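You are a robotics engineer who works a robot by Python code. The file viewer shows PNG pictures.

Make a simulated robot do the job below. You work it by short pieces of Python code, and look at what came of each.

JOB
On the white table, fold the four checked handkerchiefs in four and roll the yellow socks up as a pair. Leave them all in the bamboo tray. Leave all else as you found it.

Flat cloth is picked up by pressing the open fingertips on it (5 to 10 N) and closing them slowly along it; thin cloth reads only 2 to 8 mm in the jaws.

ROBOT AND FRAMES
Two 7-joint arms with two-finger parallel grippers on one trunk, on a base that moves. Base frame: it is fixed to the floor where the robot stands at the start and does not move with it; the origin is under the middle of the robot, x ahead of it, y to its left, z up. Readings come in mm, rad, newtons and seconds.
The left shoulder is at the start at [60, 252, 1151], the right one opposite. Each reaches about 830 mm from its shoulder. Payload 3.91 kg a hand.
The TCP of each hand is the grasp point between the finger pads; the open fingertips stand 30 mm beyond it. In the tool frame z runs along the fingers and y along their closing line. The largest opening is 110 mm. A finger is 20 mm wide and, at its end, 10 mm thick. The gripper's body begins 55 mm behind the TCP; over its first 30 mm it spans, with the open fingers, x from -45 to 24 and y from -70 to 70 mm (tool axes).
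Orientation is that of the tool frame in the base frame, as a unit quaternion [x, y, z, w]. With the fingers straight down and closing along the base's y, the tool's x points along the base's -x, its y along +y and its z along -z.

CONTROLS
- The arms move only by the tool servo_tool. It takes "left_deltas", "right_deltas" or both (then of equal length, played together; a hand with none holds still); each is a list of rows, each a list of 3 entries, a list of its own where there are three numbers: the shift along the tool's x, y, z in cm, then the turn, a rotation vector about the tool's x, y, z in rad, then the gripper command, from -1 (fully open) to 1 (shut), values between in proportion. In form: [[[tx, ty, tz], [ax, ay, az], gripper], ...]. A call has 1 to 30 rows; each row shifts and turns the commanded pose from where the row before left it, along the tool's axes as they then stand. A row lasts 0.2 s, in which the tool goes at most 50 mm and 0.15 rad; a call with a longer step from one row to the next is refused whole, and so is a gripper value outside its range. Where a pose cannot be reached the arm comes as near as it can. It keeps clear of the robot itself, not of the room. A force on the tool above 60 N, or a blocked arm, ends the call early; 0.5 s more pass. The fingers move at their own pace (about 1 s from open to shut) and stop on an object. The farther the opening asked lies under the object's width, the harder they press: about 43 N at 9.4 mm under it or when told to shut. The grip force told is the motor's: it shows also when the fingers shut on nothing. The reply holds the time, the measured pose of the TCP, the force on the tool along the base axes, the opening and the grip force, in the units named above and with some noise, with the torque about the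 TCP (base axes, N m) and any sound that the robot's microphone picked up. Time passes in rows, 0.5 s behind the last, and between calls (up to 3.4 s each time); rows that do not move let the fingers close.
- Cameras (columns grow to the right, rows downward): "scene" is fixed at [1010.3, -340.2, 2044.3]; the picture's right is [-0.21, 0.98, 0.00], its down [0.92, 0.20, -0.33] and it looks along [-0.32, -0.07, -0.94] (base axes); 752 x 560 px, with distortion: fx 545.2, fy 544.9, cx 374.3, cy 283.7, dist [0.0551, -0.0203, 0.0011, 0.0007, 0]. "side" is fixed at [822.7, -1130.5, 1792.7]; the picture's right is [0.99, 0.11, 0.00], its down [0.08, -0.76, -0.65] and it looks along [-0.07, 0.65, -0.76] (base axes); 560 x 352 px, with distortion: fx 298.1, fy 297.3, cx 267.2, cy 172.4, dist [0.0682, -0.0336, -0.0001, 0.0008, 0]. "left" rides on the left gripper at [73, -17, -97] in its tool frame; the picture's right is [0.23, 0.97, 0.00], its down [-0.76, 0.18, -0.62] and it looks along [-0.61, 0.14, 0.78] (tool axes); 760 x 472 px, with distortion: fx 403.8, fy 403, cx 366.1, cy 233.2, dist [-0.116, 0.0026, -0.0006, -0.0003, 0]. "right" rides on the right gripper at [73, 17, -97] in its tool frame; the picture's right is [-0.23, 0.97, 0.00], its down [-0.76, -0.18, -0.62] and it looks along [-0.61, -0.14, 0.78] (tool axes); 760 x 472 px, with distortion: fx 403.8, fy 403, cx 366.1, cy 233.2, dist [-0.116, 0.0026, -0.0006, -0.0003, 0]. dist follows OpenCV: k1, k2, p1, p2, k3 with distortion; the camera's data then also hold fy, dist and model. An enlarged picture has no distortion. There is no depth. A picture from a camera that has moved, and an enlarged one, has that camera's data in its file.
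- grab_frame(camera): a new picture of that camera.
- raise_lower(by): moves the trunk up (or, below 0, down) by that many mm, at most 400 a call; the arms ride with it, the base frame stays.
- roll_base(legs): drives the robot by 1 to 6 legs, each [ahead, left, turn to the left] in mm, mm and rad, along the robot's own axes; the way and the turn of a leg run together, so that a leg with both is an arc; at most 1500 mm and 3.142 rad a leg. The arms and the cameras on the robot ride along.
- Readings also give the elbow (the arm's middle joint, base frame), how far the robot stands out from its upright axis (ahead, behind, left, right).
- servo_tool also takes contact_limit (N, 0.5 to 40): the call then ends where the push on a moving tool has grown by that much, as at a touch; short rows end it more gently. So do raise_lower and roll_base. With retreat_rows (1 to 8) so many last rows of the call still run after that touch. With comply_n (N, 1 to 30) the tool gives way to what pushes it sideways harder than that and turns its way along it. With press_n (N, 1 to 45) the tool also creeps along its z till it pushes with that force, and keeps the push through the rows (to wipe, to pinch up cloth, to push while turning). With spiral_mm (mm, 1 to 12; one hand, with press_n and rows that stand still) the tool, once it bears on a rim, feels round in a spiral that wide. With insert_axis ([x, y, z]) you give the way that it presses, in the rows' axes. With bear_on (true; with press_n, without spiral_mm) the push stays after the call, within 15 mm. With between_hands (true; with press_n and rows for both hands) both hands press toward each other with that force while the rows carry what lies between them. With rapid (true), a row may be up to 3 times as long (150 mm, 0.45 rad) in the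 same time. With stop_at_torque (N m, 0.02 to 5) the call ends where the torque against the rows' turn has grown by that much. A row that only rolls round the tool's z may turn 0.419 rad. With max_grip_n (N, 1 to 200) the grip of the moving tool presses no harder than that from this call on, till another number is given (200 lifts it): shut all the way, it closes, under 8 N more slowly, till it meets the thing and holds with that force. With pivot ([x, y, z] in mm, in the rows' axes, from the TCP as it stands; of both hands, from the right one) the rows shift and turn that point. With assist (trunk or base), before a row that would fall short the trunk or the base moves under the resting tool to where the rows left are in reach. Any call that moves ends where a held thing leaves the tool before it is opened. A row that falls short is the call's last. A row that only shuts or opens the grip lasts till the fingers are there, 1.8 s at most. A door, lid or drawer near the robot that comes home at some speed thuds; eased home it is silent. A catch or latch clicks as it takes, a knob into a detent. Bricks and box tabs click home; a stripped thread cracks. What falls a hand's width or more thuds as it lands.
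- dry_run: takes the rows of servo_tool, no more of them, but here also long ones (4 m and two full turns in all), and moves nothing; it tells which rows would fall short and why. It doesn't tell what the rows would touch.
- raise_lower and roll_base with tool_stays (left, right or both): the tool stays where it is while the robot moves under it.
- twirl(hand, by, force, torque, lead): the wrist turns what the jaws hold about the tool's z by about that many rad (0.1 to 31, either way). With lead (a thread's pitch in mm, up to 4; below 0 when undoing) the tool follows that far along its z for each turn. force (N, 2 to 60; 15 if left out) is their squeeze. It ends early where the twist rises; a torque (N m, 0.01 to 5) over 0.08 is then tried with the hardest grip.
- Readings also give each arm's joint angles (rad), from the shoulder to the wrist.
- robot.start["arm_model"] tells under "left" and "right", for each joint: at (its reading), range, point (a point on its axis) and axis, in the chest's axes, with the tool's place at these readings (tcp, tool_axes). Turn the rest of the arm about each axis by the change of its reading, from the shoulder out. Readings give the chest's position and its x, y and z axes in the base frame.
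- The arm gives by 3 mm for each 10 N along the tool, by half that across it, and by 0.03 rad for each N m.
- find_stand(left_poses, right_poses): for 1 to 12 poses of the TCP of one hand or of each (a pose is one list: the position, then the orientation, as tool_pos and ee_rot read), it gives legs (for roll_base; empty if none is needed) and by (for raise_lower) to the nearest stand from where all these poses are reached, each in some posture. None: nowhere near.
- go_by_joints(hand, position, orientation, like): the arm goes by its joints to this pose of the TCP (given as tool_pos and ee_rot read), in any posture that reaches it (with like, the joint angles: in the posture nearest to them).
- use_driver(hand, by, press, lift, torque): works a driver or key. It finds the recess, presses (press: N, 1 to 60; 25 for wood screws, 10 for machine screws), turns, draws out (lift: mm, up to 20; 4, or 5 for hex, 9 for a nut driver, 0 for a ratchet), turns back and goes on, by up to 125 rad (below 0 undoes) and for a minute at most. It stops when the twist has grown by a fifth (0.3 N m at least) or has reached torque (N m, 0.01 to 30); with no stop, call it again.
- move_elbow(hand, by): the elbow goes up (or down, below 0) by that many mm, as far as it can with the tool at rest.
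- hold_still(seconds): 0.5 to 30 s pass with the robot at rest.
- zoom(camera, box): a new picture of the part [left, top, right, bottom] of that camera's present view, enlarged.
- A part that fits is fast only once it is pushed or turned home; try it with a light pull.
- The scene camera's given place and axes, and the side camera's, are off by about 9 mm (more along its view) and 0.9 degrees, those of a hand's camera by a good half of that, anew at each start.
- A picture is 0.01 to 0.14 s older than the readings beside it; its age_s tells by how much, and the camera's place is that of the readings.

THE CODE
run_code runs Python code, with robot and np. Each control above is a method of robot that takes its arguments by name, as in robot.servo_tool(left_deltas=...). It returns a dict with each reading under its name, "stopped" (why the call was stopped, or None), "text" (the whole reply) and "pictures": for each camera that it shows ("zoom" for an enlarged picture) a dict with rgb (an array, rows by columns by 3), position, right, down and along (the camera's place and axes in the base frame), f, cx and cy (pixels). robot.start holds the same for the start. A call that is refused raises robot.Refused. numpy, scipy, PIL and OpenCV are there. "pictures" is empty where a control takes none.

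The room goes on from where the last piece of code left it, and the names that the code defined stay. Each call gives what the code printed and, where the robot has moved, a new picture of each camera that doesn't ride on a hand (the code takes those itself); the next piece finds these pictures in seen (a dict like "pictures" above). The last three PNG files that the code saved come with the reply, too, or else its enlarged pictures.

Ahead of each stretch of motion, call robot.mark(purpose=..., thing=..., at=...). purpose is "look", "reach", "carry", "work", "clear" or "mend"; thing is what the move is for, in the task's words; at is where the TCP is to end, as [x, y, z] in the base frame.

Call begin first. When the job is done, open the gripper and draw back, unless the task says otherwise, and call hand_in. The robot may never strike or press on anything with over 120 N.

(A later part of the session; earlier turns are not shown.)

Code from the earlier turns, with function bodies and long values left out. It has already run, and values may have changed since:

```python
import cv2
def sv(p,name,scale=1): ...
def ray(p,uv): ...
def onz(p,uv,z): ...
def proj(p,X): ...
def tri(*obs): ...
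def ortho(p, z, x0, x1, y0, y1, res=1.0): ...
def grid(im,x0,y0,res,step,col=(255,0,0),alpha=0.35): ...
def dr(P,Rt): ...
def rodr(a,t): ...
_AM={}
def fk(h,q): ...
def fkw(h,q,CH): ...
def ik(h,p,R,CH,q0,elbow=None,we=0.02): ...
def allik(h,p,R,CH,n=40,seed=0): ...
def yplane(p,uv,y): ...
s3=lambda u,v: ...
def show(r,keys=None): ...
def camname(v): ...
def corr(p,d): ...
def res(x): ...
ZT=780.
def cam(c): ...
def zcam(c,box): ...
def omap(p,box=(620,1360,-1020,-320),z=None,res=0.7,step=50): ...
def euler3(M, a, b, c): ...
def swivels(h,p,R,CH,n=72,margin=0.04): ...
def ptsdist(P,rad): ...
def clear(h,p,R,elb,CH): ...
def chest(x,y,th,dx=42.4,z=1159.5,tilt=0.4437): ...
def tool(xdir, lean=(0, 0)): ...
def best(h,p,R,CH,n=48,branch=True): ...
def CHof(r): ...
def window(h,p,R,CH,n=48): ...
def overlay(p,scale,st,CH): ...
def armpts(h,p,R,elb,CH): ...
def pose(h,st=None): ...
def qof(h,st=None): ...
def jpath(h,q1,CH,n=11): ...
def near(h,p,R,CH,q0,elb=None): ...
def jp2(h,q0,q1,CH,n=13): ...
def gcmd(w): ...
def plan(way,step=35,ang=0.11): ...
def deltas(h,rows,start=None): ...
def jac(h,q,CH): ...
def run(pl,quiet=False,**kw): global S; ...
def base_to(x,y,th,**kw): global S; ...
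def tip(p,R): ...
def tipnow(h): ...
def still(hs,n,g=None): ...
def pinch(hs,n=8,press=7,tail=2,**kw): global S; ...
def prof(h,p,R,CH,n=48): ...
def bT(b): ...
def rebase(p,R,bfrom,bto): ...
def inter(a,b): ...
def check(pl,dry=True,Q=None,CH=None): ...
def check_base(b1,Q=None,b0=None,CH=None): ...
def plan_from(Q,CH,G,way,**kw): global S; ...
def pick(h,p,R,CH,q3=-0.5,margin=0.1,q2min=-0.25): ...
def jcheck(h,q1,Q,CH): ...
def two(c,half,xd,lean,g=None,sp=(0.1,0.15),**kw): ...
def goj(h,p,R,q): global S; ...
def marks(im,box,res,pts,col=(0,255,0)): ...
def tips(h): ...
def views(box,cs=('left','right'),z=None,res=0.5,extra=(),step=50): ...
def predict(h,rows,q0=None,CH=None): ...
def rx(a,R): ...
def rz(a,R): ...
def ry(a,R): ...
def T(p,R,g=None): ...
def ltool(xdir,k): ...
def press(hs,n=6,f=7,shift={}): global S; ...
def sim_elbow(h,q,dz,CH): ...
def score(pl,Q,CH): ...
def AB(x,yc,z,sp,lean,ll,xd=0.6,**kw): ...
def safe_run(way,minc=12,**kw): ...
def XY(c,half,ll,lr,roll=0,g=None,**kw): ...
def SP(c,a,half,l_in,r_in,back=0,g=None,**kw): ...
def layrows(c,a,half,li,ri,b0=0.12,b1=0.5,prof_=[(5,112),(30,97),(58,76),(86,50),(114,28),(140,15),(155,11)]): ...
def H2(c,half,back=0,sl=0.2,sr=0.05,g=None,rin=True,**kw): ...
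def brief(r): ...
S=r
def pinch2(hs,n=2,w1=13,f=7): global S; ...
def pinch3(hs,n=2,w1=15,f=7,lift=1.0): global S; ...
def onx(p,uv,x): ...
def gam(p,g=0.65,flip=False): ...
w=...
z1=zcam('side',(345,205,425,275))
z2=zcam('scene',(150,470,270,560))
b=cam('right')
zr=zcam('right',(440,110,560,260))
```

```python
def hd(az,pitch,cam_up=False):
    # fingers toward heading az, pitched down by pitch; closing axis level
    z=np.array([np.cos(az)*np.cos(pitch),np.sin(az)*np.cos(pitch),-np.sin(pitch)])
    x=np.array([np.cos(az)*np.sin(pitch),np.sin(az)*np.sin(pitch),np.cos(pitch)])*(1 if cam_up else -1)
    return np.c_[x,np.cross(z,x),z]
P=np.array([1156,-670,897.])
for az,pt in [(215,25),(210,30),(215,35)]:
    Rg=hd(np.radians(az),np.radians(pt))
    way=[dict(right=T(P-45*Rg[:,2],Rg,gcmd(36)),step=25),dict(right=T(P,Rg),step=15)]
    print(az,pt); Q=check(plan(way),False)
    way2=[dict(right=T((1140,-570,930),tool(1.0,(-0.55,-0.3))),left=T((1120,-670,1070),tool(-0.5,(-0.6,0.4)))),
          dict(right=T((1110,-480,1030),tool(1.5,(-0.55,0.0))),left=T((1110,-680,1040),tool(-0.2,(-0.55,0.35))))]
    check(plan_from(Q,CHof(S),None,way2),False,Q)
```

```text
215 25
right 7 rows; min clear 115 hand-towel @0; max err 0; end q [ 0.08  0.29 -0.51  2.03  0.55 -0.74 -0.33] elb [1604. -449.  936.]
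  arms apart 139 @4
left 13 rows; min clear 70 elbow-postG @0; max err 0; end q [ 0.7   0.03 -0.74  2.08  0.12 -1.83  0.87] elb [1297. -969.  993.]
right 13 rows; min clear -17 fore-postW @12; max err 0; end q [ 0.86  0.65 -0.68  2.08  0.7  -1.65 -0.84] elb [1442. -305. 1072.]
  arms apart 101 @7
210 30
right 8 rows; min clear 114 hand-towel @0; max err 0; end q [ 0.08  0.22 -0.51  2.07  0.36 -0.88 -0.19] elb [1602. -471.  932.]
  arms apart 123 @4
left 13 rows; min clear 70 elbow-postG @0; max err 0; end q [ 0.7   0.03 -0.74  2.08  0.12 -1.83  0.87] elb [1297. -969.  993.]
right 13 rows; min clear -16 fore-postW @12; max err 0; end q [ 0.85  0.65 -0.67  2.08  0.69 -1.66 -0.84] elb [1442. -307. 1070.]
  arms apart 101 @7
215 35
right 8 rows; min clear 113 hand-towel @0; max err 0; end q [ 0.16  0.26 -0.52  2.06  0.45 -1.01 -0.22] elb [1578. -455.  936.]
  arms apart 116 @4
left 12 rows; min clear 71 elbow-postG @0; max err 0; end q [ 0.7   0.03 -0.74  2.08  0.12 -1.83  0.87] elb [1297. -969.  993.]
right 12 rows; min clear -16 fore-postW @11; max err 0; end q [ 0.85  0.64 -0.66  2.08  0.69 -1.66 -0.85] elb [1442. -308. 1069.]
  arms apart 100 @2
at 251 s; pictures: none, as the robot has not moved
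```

```python
Rg=hd(np.radians(213),np.radians(27))
robot.mark(purpose='mend',thing='blue checked handkerchief',at=[float(v) for v in tip(P,Rg)])
r=safe_run([dict(right=T(P-40*Rg[:,2],Rg,gcmd(36)),step=25)])
b=cam('right'); z2=zcam('scene',(150,490,250,560))
def dots(p,pts,g=.7,s=1.0):
    im=gam(p,g).copy()
    if s!=1: im=cv2.resize(im,None,fx=s,fy=s,interpolation=cv2.INTER_CUBIC)
    for q in pts:
        uv=np.array(proj(p,np.array(q,float))).ravel()*s; cv2.drawMarker(im,(int(uv[0]),int(uv[1])),(255,0,0),cv2.MARKER_CROSS,12,1)
    return im
sv(dots(b,[P,(1166,-650.5,890)],s=1.6),'zr.png'); sv(dots(z2,[P,(1166,-650.5,890)],s=1.3),'z2.png')
```

```text
clear/err {'right': (113, 0)}
t 252.2 stopped: None {}
  left tip [1119.4 -654.7 1099.4] F [-0.3, 0.3, -0.3] Mx_tool -0.01 w 1.5 g 43.1 elb [1251. -972. 1034.] q [ 0.89  0.07 -0.9   2.13  0.15 -1.83  0.58] clr 67 elbow-postG
  right tip [1186.1 -650.3  915.1] F [-0.2, -0.2, -0.2] Mx_tool 0.08 w 35.1 g 0.0 elb [1631. -439.  941.] q [ 0.01  0.34 -0.46  2.18  0.5  -0.84 -0.25] clr 149 fore-postW
at 253 s; pictures: scene, side, zr.png, z2.png
```

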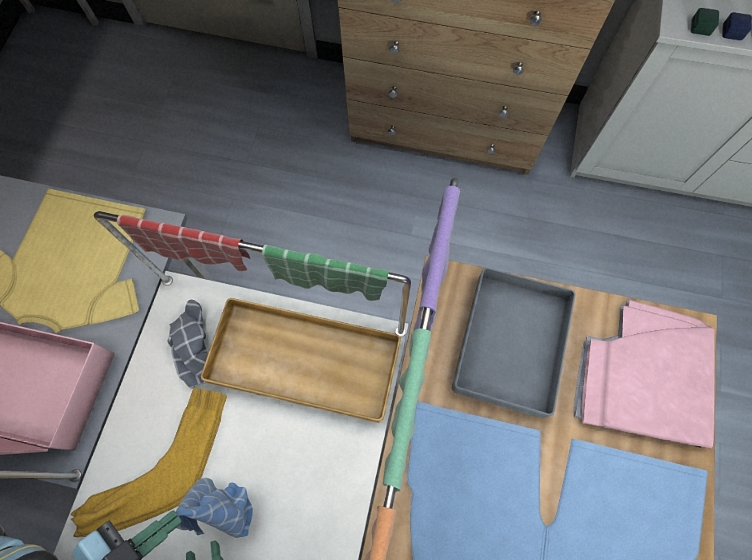

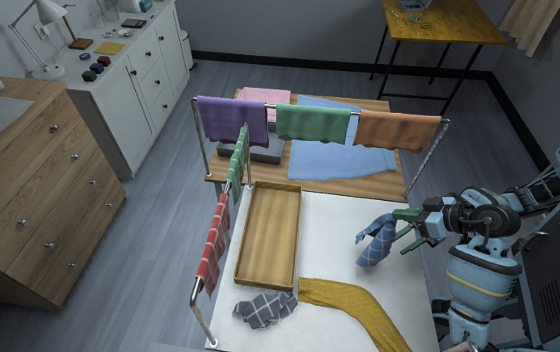

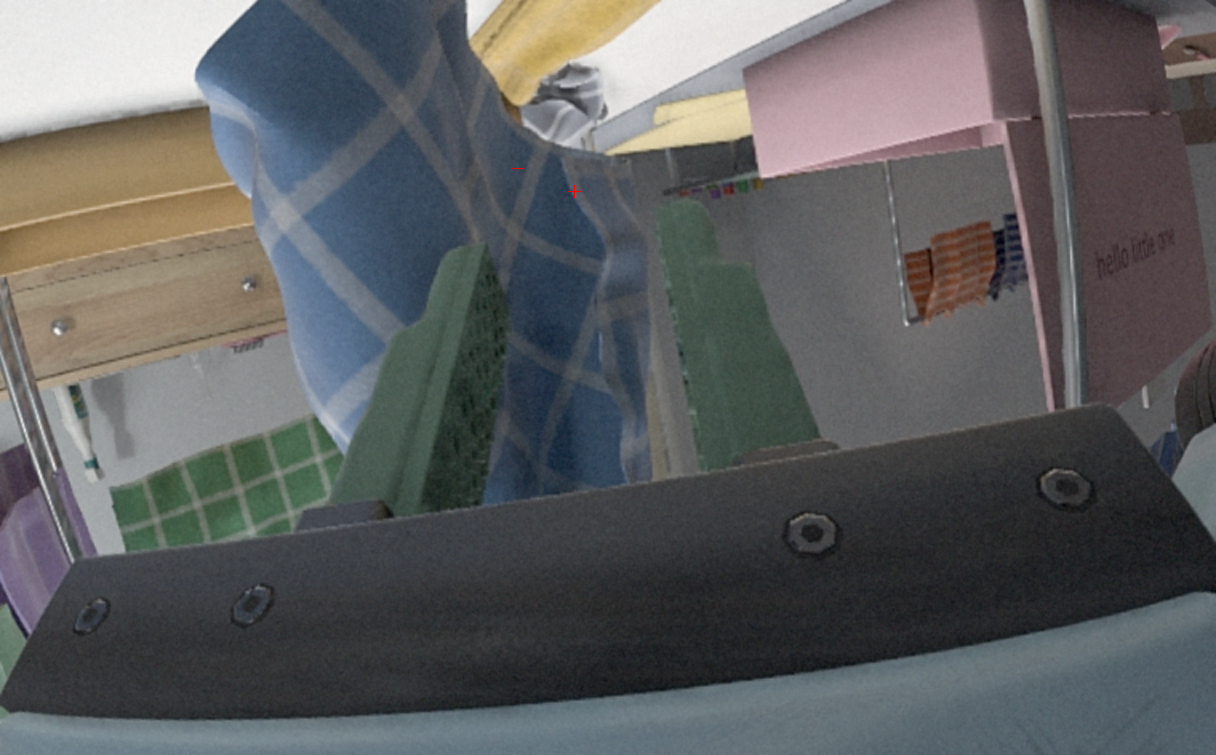

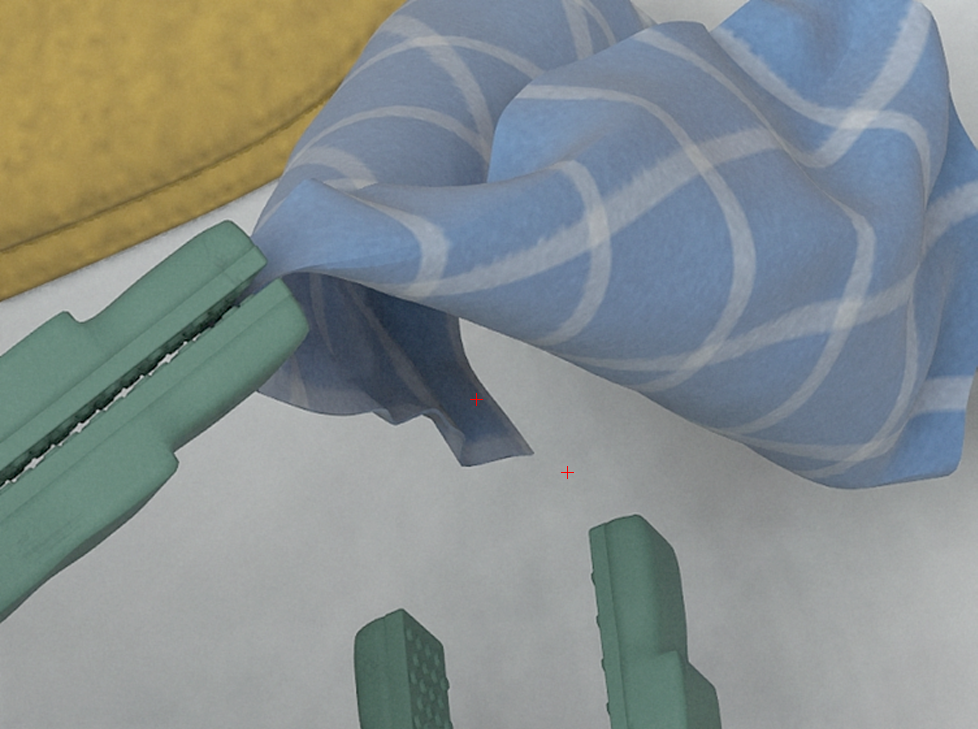

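```python
Dn,e=tri((z2,(533/1.3,455/1.3)),(b,(565/1.6,160/1.6))); print(Dn,e)
dl=np.clip(Dn-np.array([1166.3,-650.6,890]),-8,8); P2=P+dl+np.array([0,-1,1.]); print(P2)
r=safe_run([dict(right=T(P2,Rg),step=15),dict(right=T(P2+0.8*Rg[:,2],Rg,1.),n=4),dict(right=T(P2+1.2*Rg[:,2],Rg,1.),n=2)])
b=cam('right'); z2=zcam('scene',(150,490,250,560)); z1=zcam('side',(355,205,435,275))
sv(gam(b),'zr.png',1.3); sv(gam(z2),'z2.png',1.); sv(gam(z1),'z1.png',1.5)
```

```text
[1165.68 -661.16  888.81] [2.8, 2.8]
[1155.38 -679.    896.81]
clear/err {'right': (149, 0)}
t 255.5 stopped: None {}
  left tip [1119.2 -654.9 1099.7] F [-0.5, 0.4, -0.2] Mx_tool -0.01 w 1.5 g 43.4 elb [1251. -972. 1034.] q [ 0.89  0.07 -0.9   2.13  0.15 -1.83  0.58] clr 67 elbow-postG
  right tip [1154.5 -678.8  897.2] F [0.0, -0.3, -0.2] Mx_tool 0.08 w 1.9 g 24.0 elb [1603. -468.  932.] q [ 0.07  0.23 -0.52  2.04  0.43 -0.79 -0.27] clr 153 fore-postW
at 256 s; pictures: scene, side, zr.png, z2.png, z1.png
```

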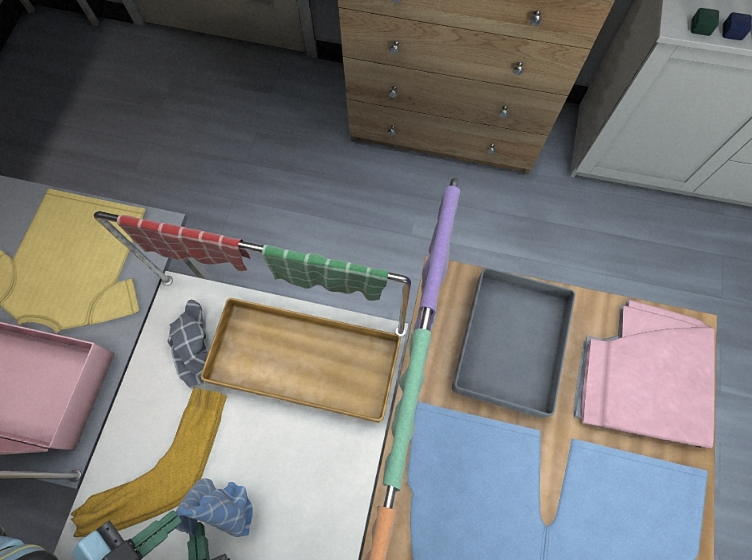

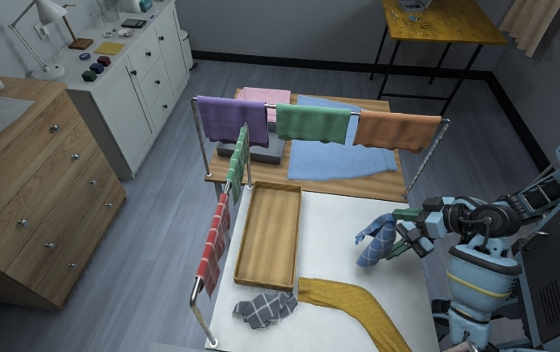

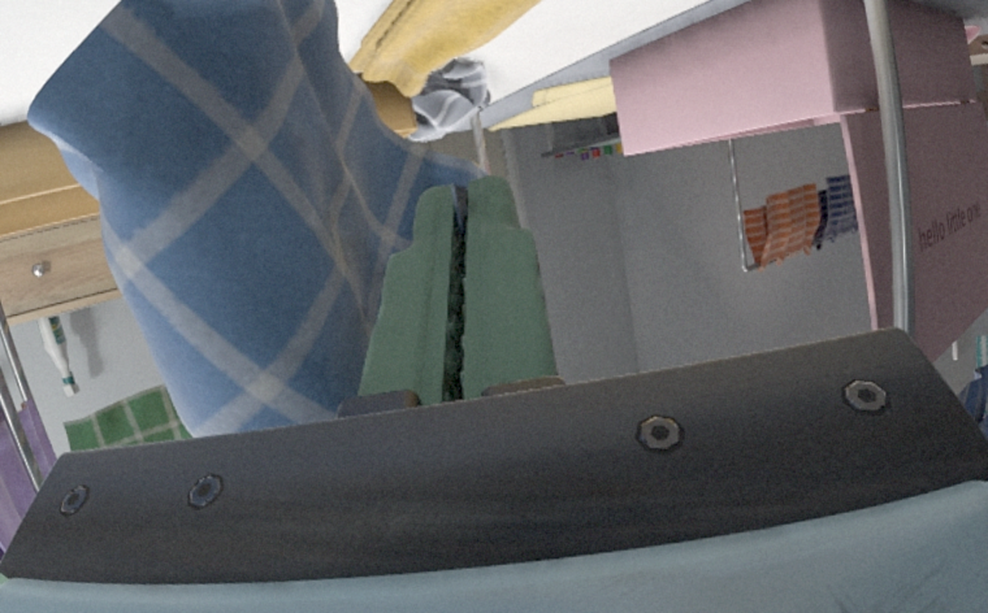

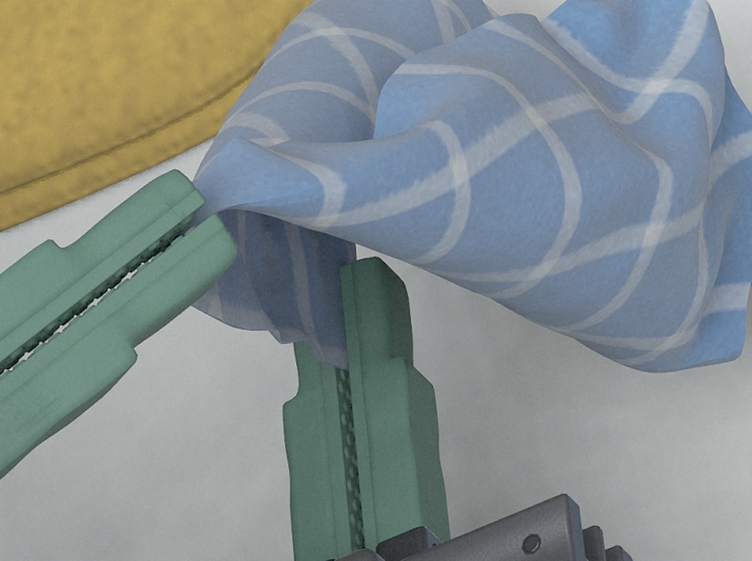

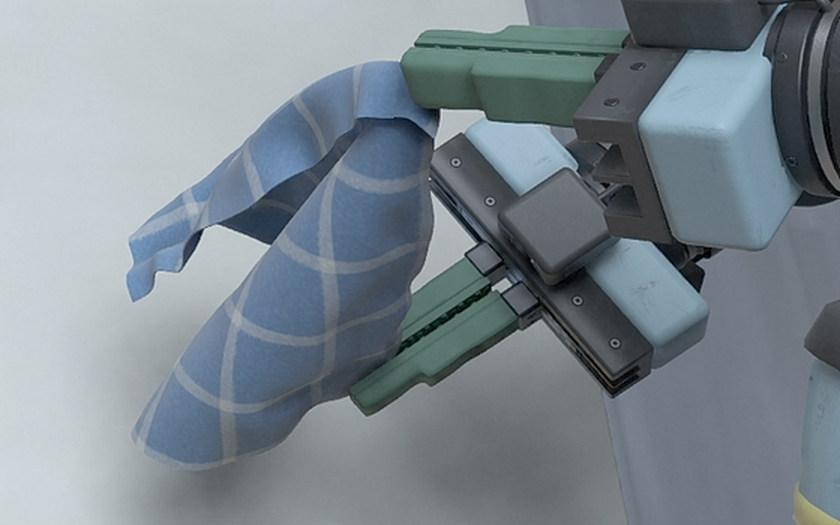

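```python
Q0={h:qof(h) for h in ['left','right']}; CH=CHof(S)
def lay_way(xr,xl,lr,ll,yc=-590,sp=198,x0=1040):
    RL=tool(xl,ll); RR=tool(xr,lr)
    mid=dict(right=T((1135,-570,935),tool((xr+0.57)/2,(-0.7,-0.3))),left=T((1105,-675,1075),tool((xl-0.7)/2,(-0.62,0.38))),step=25)
    up=dict(left=T((x0+30,yc-sp/2,ZT+268),RL),right=T((x0+30,yc+sp/2,ZT+268),RR),step=25)
    L=[dict(left=T((x0+d,yc-sp/2,ZT+z),RL),right=T((x0+d,yc+sp/2,ZT+z),RR),step=22) for d,z in [(25,235),(50,195),(90,140),(135,85),(185,35),(215,14)]]
    return [mid,up],L
for xr in (0.9,1.2,1.45):
  for lr in [(-0.7,-0.15),(-0.7,0.1),(-0.6,0.25)]:
    a_,b_=lay_way(xr,-0.3,lr,(-0.6,0.35))
    s1,Q1=score(plan(a_),Q0,CH); s2,Q2=score(plan_from(Q1,CH,None,b_),Q1,CH); print(xr,lr,s1,s2,Q1['right'][[2,5]].round(2))
```

```text
0.9 (-0.7, -0.15) {'left': (70, 0), 'right': (-4, 0)} {'left': (90, 0), 'right': (-2, 0)} [-0.43 -1.48]
0.9 (-0.7, 0.1) {'left': (70, 0), 'right': (21, 0)} {'left': (90, 0), 'right': (22, 0)} [-0.57 -1.65]
0.9 (-0.6, 0.25) {'left': (70, 0), 'right': (27, 0)} {'left': (90, 0), 'right': (31, 0)} [-0.67 -1.84]
1.2 (-0.7, -0.15) {'left': (70, 0), 'right': (-13, 0)} {'left': (90, 0), 'right': (-11, 0)} [-0.51 -1.42]
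1.2 (-0.7, 0.1) {'left': (70, 0), 'right': (10, 0)} {'left': (90, 0), 'right': (11, 0)} [-0.65 -1.62]
1.2 (-0.6, 0.25) {'left': (70, 0), 'right': (15, 0)} {'left': (90, 0), 'right': (18, 0)} [-0.76 -1.82]
1.45 (-0.7, -0.15) {'left': (69, 0), 'right': (-19, 0)} {'left': (90, 0), 'right': (-17, 0)} [-0.59 -1.37]
1.45 (-0.7, 0.1) {'left': (69, 0), 'right': (1, 0)} {'left': (90, 0), 'right': (3, 0)} [-0.72 -1.59]
1.45 (-0.6, 0.25) {'left': (69, 0), 'right': (6, 0)} {'left': (90, 0), 'right': (8, 0)} [-0.82 -1.8 ]
at 256 s; pictures: none, as the robot has not moved
```

```python
a_,b_=lay_way(0.9,-0.3,(-0.7,0.2),(-0.6,0.35),yc=-595,sp=196,x0=1050)
robot.mark(purpose='mend',thing='blue checked handkerchief',at=[float(v) for v in a_[-1]['right'][0]])
r=safe_run(a_)
b=cam('right'); a=cam('left'); z2=zcam('scene',(150,450,310,560)); z1=zcam('side',(330,170,430,280))
sv(np.hstack([gam(a,flip=True),gam(b,flip=True)]),'zr.png',1); sv(gam(z2),'z2.png',1.); sv(gam(z1),'z1.png',1.5)
```

```text
clear/err {'left': (70, 0), 'right': (38, 0)}
t 258.4 stopped: None {}
  left tip [1080.8 -693.1 1048. ] F [-0.3, 0.8, 0.0] Mx_tool -0.01 w 1.5 g 43.2 elb [1283. -989. 1001.] q [ 0.73  0.09 -0.72  2.06  0.14 -1.76  0.77] clr 95 fore-postG
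  right tip [1079.2 -498.6 1047.4] F [0.2, -1.4, -0.6] Mx_tool 0.15 w 1.9 g 24.2 elb [1424. -375. 1024.] q [ 0.76  0.41 -0.64  2.09  0.18 -1.73 -0.4 ] clr 38 fore-postW
at 259 s; pictures: scene, side, zr.png, z2.png, z1.png
```

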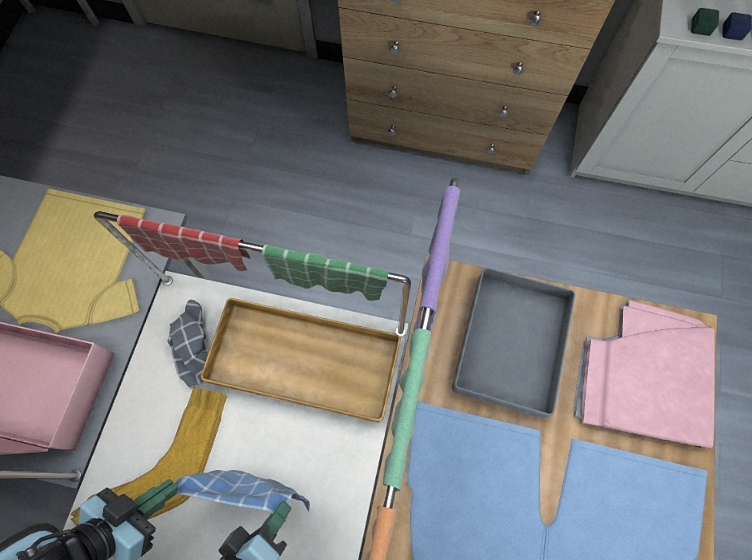

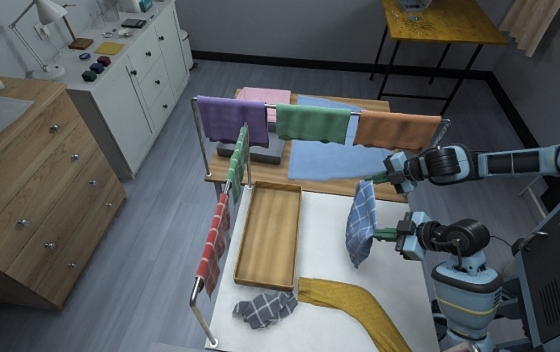

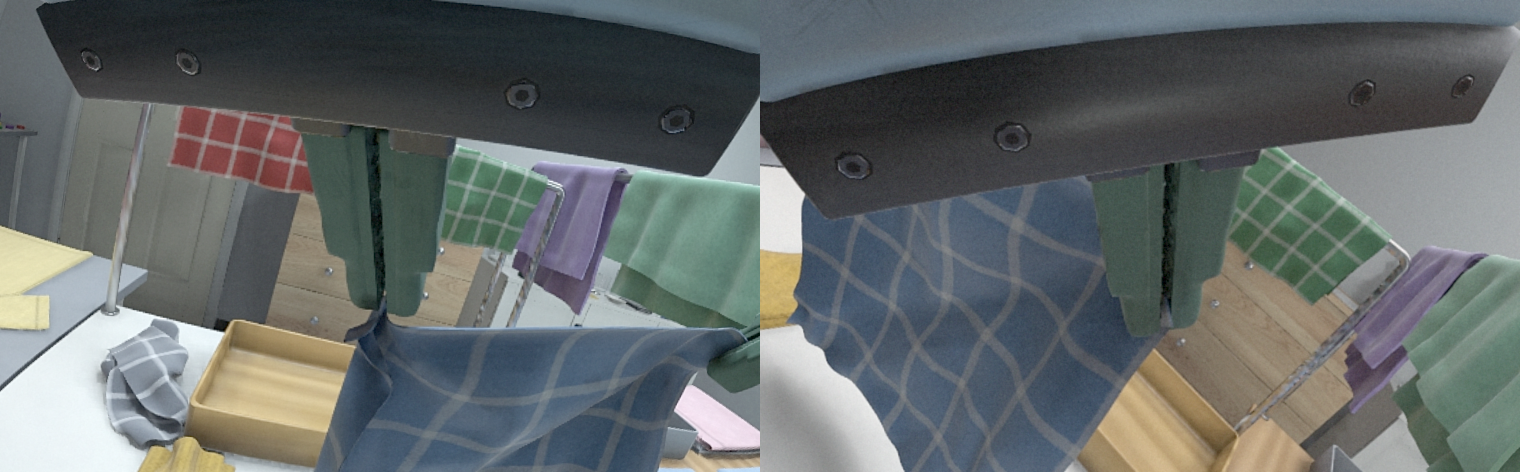

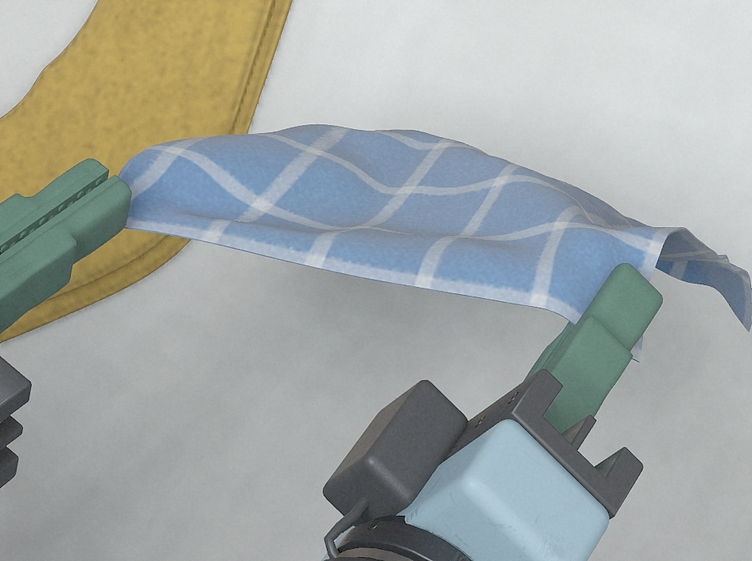

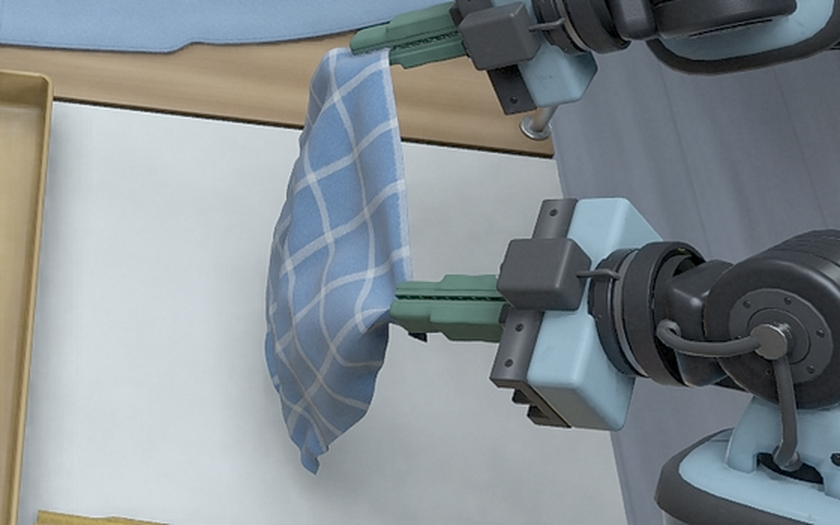

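```python
def lowz(h,p,R):
    s=-1 if h=='left' else 1
    pts=[(x,y,z) for x in(-45,24) for y in(-70,70) for z in(-85,-55)]+[(73+a,17*s+b,-97+c) for a in(-22,22) for b in(-24,24) for c in(-24,12)]
    return float((np.array(pts)@R.T+p)[:,2].min()-ZT)
def lowpl(pl): return {h:round(min(lowz(h,r[0],r[1]) for r in rows)) for h,rows in pl.items()}
yc=-592; sp=198
def LW(x,z,k,**kw): return dict(left=T((x,yc-sp/2,ZT+z),tool(-0.25,(-k*0.85,0.35*k/0.7))),right=T((x,yc+sp/2,ZT+z),tool(0.9,(-k,0.2))),**kw)
way=[LW(1015,258,.7,step=22),LW(1030,228,.7,step=22),LW(1065,190,.7,step=22),LW(1110,140,.68,step=22),LW(1160,88,.64,step=22),LW(1210,42,.58,step=22),LW(1240,20,.52,step=18),LW(1258,11,.5,step=12)]
pl=plan(way); check(pl); print(lowpl(pl))
```

```text
left 24 rows; min clear 69 fore-postG @3; max err 0; end q [ 0.2   0.14 -1.01  1.92 -0.2  -1.45  0.99] elb [ 1446. -1035.   929.]
right 24 rows; min clear 31 fore-postW @3; max err 0; end q [ 0.14  0.63 -0.77  2.12 -0.05 -1.38 -0.18] elb [1614. -350.  980.]
  arms apart 68 @23
dry: every row is in reach
{'left': 64, 'right': 43}
at 260 s; pictures: scene, side
```

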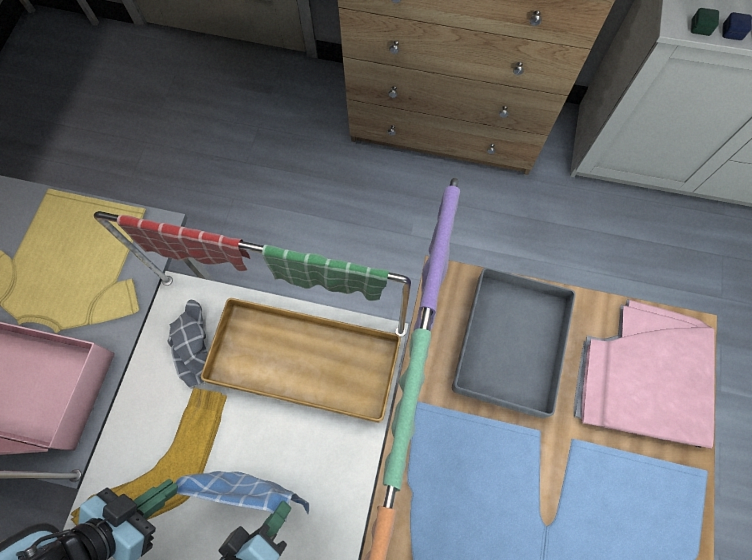

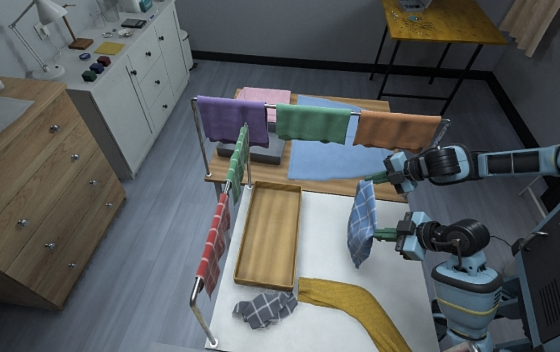

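```python
way=[]
for (x,z,k,st,y_) in [(1015,258,.7,22,-592),(1030,228,.7,22,-586),(1065,190,.7,22,-580),(1110,140,.68,22,-578),(1160,88,.64,22,-578),(1210,42,.58,22,-578),(1240,20,.52,18,-578),(1258,11,.5,12,-578)]:
    yc=y_; way.append(LW(x,z,k,step=st))
robot.mark(purpose='mend',thing='blue checked handkerchief',at=[float(v) for v in way[-1]['right'][0]])
r=safe_run(way)
b=cam('right'); a=cam('left'); z2=zcam('scene',(150,440,370,560)); z1=zcam('side',(320,180,450,300))
sv(np.hstack([gam(a,flip=True),gam(b,flip=True)]),'zr.png',1); sv(gam(z2),'z2.png',1.); sv(gam(z1),'z1.png',1.5)
```

```text
clear/err {'left': (69, 0), 'right': (31, 0)}
t 265.1 stopped: None {}
  left tip [1259.4 -676.6  792.2] F [-0.6, 2.7, 0.2] Mx_tool 0.05 w 1.5 g 42.9 elb [ 1440. -1023.   930.] q [ 0.23  0.11 -1.04  1.89 -0.2  -1.46  1.01] clr 226 fore-postG
  right tip [1258.  -478.7  790.5] F [0.3, -3.0, -0.3] Mx_tool 0.08 w 1.9 g 24.2 elb [1620. -344.  984.] q [ 0.12  0.66 -0.73  2.12 -0.02 -1.35 -0.2 ] clr 86 hand-postW
at 265 s; pictures: scene, side, zr.png, z2.png, z1.png
```

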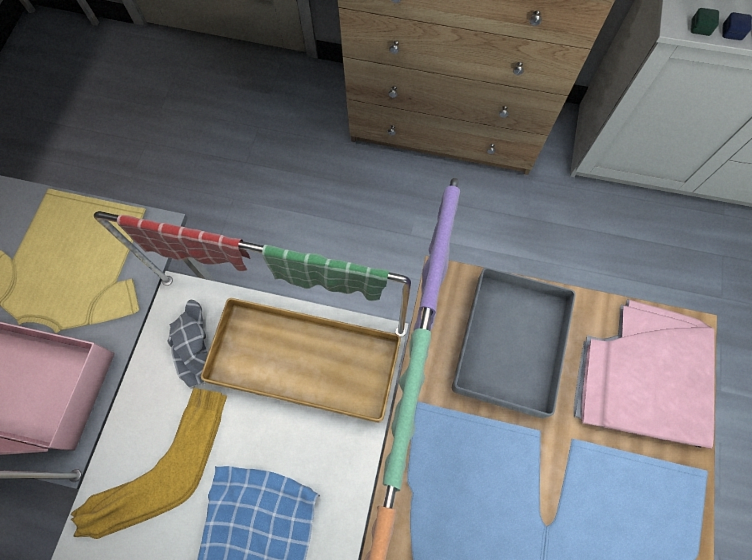

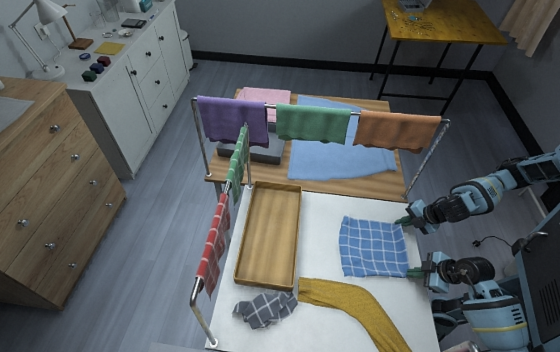

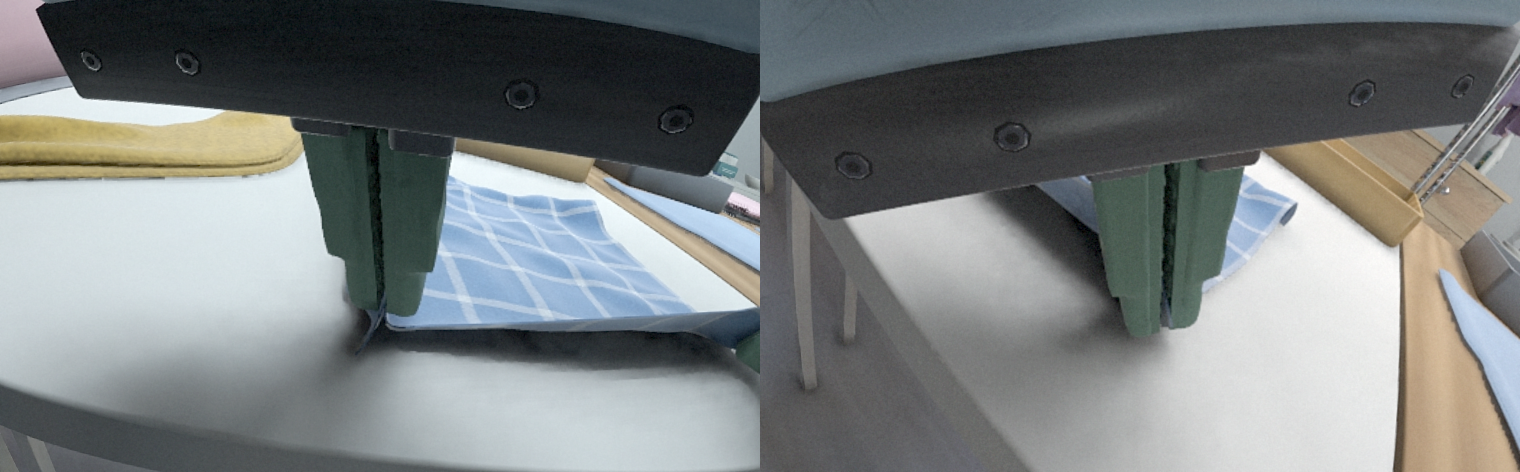

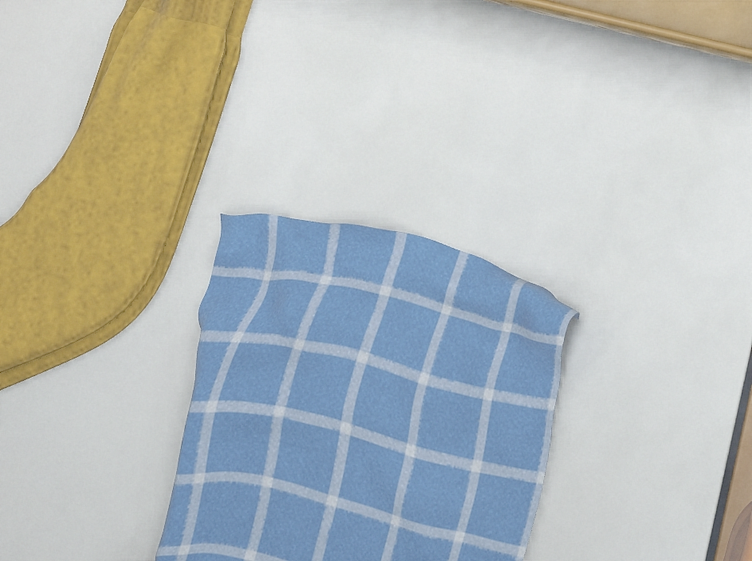

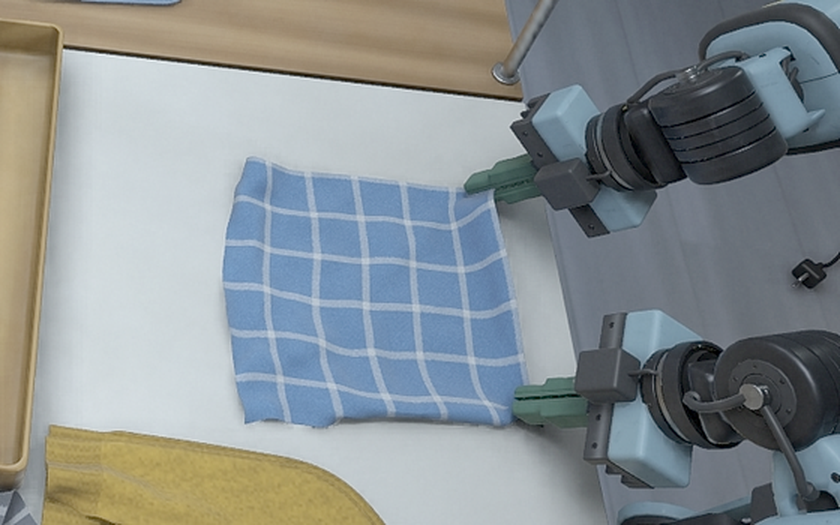

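```python
box=(980,1320,-760,-420)
sv(np.hstack([omap(z2,box,res=0.5),omap(z1,box,res=0.5)]),'o.png')
RLn=pose('left')[1]; RRn=pose('right')[1]; tl=tipnow('left'); tr=tipnow('right')
rel=[dict(left=T(tl+(0,2,1),RLn,gcmd(20)),right=T(tr+(0,-2,2),RRn,gcmd(20)),n=3),
     dict(left=T(tl+(14,0,22),RLn,gcmd(26)),right=T(tr+(22,0,20),RRn,gcmd(26)),step=14)]
hov=H2((1150,-578,ZT+55),(0,94),g=gcmd(40),step=25,ang=0.13)
pl=plan(rel+[hov]); check(pl,False); print(lowpl(pl))
```

```text
left 26 rows; min clear 70 fore-postG @25; max err 0; end q [ 0.84  0.17 -1.07  1.52  0.76 -1.55 -0.3 ] elb [ 1260. -1003.  1020.]
right 26 rows; min clear 87 fore-towel @25; max err 0; end q [ 0.51 -0.06 -0.12  1.57 -0.06 -1.96  1.46] elb [1444. -521.  965.]
  arms apart 46 @11
{'left': 65, 'right': 43}
at 265 s; pictures: o.png
```

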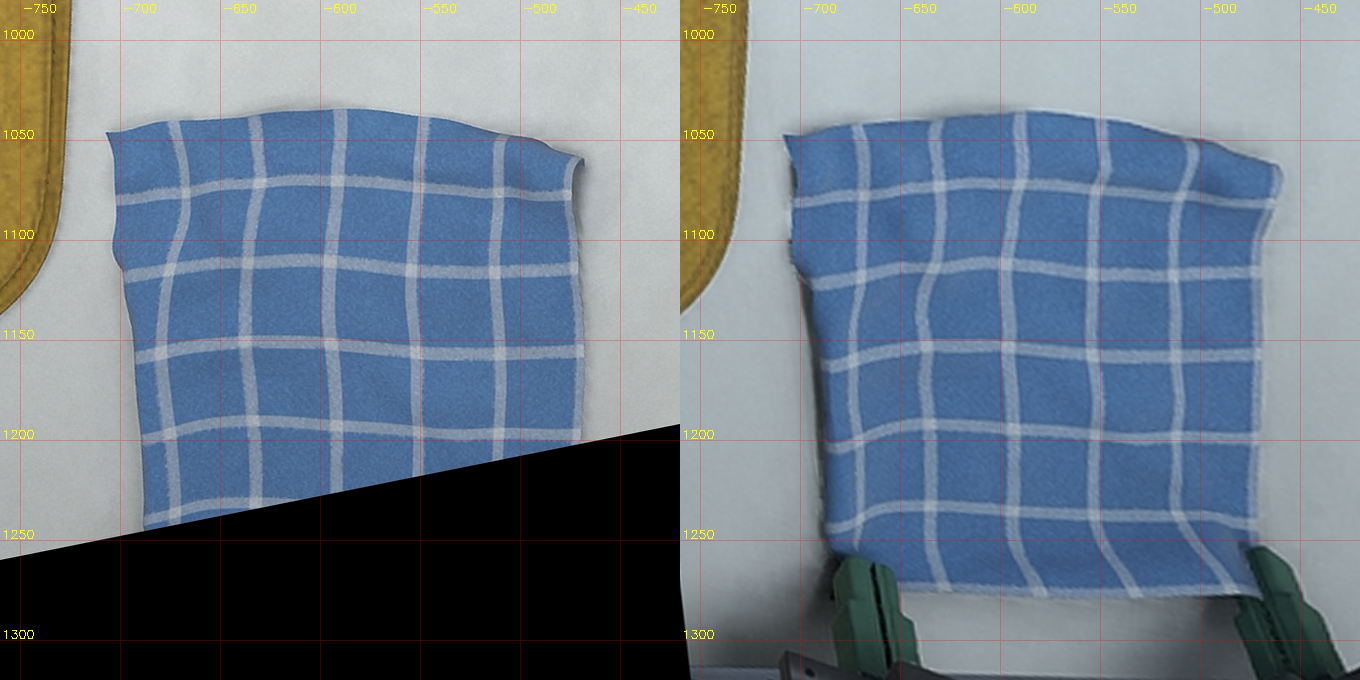

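```python
hov=H2((1155,-580,ZT+60),(0,92),g=gcmd(40),step=25,ang=0.13)
robot.mark(purpose='reach',thing='blue checked handkerchief',at=[float(v) for v in hov['right'][0]])
r=safe_run(rel+[hov])
b=cam('right'); a=cam('left'); z1=zcam('side',(320,180,450,300))
sv(np.hstack(views(box)),'o.png'); sv(np.hstack([gam(a),gam(b)]),'zr.png',1); sv(gam(z1),'z1.png',1.5)
```

```text
clear/err {'left': (71, 0), 'right': (87, 20)}
t 276.8 stopped: None {}
  left tip [1154.  -672.7  839.3] F [-0.4, 0.2, 0.0] Mx_tool 0.05 w 41.1 g 0.0 elb [ 1257. -1006.  1021.] q [ 0.85  0.18 -1.08  1.55  0.78 -1.56 -0.27] clr 68 fore-postG
  right tip [1154.3 -487.3  840.1] F [-0.1, -0.1, -0.1] Mx_tool 0.01 w 38.9 g 0.1 elb [1443. -555.  966.] q [ 0.5  -0.17 -0.01  1.6  -0.22 -1.97  1.34] clr 101 wrist-towel
at 277 s; pictures: scene, side, o.png, zr.png, z1.png
```

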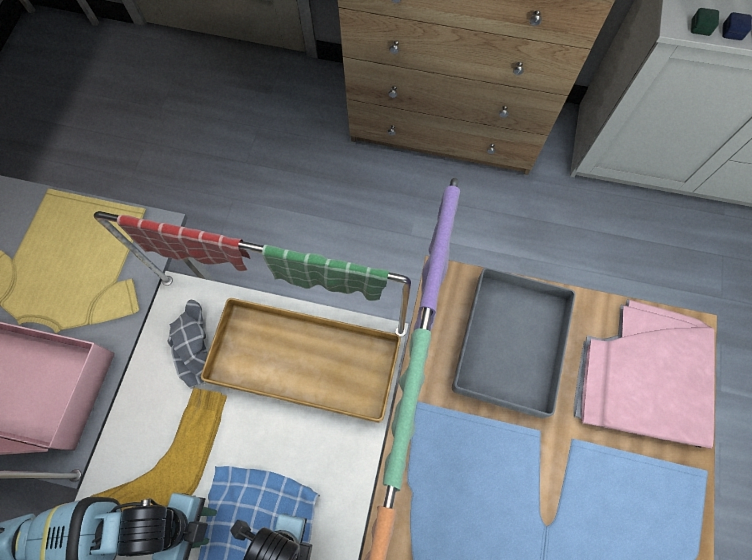

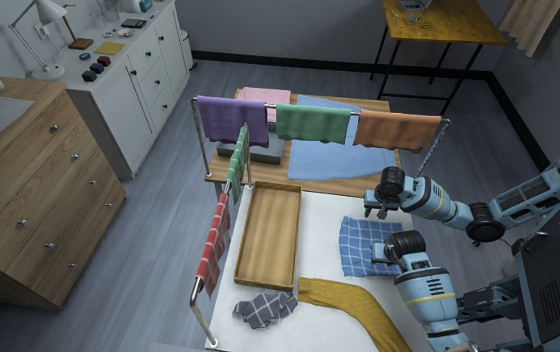

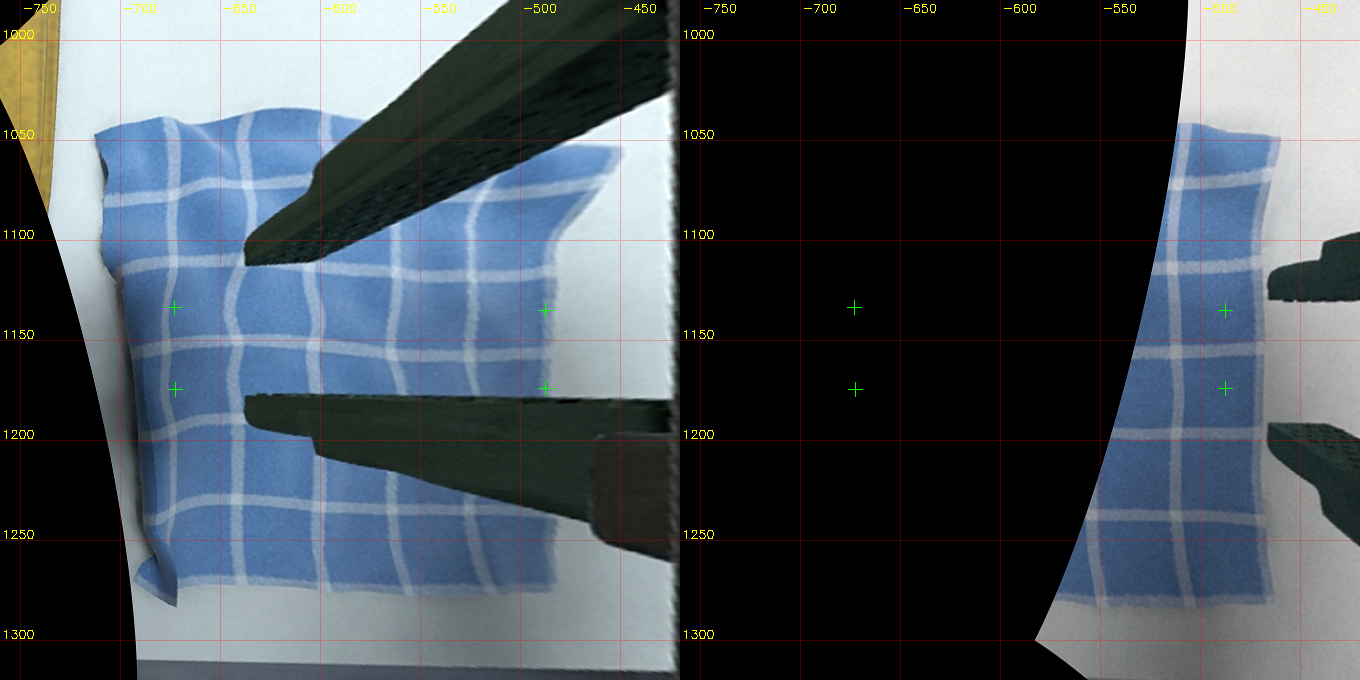

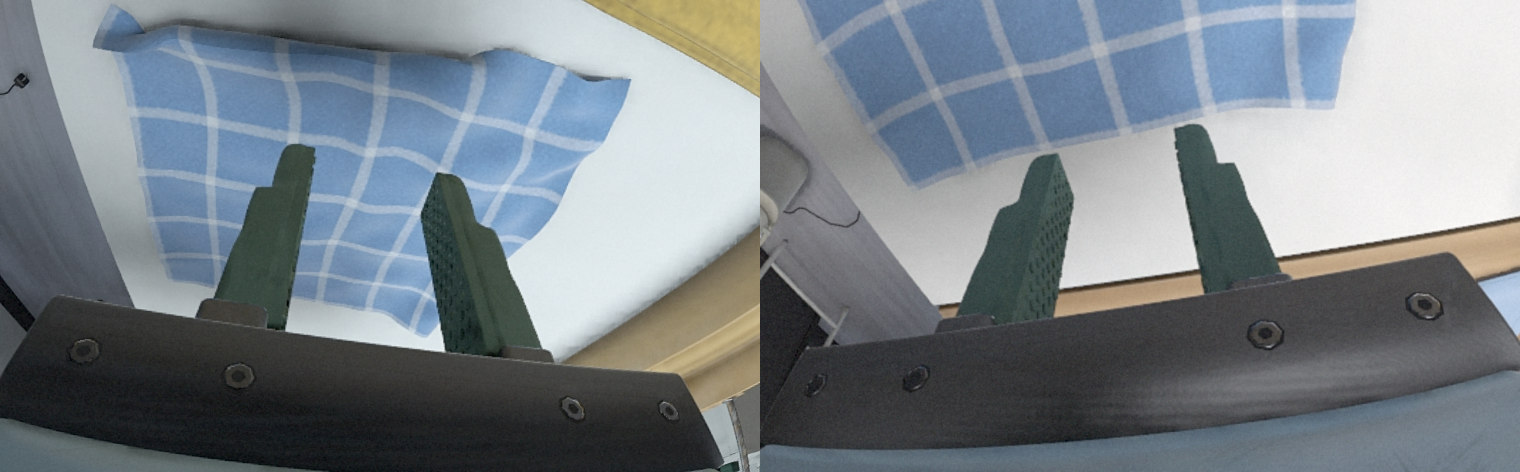

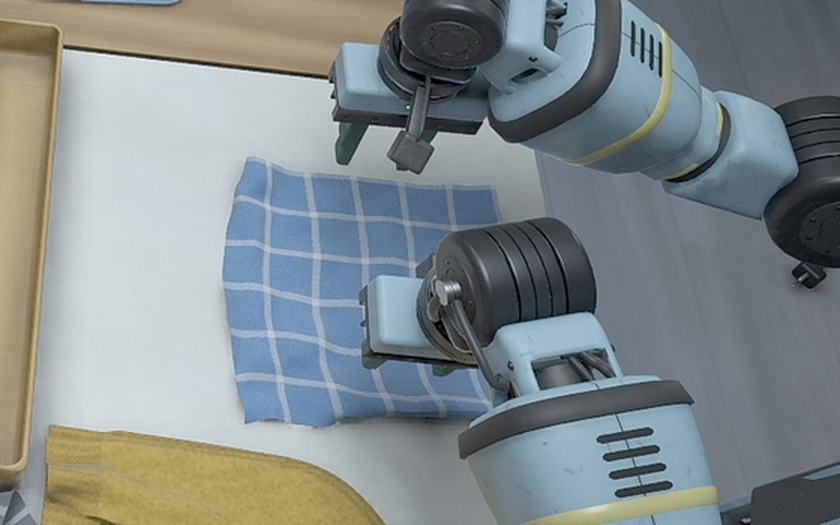

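```python
za=zcam('left',(80,0,520,130)); z1=zcam('side',(350,262,400,290))
sv(gam(za,.5),'za.png',1.8); sv(gam(z1,.6),'z1.png',2)
print(S['text'][:900])
```

```text
time_s: 276.8
left_tool_pos: [1154.0, -678.7, 868.7]
left_ee_rot: [0.706, -0.701, -0.071, -0.072]
left_contact_force: [-0.4, 0.2, 0.0]
left_torque: [-0.04, -0.05, 0.0]
left_grip_width: 41.1
left_grip_force: 0.0
left_joint angles: [0.848, 0.178, -1.079, 1.55, 0.778, -1.559, -0.269]
left_elbow: [1257.2, -1006.0, 1021.0]
right_tool_pos: [1154.3, -488.8, 870.1]
right_ee_rot: [-0.707, 0.707, 0.018, 0.018]
right_contact_force: [-0.1, -0.1, -0.1]
right_torque: [0.02, -0.01, -0.01]
right_grip_width: 38.9
right_grip_force: 0.1
right_joint angles: [0.497, -0.171, -0.012, 1.597, -0.222, -1.965, 1.339]
right_elbow: [1443.0, -554.8, 965.9]
left joints allow a turn about the tool's z of: [2.967, -2.443]
right joints allow a turn about the tool's z of: [0.0, -5.236]
trunk travel left (down, up): [-514.0, 0.0]
robot x, y, heading: [1551.2, -782.0, 2.92]
stands out: [510.0, 280.0, 360.0, 320.0]
chest pos
at 277 s; pictures: za.png, z1.png
```

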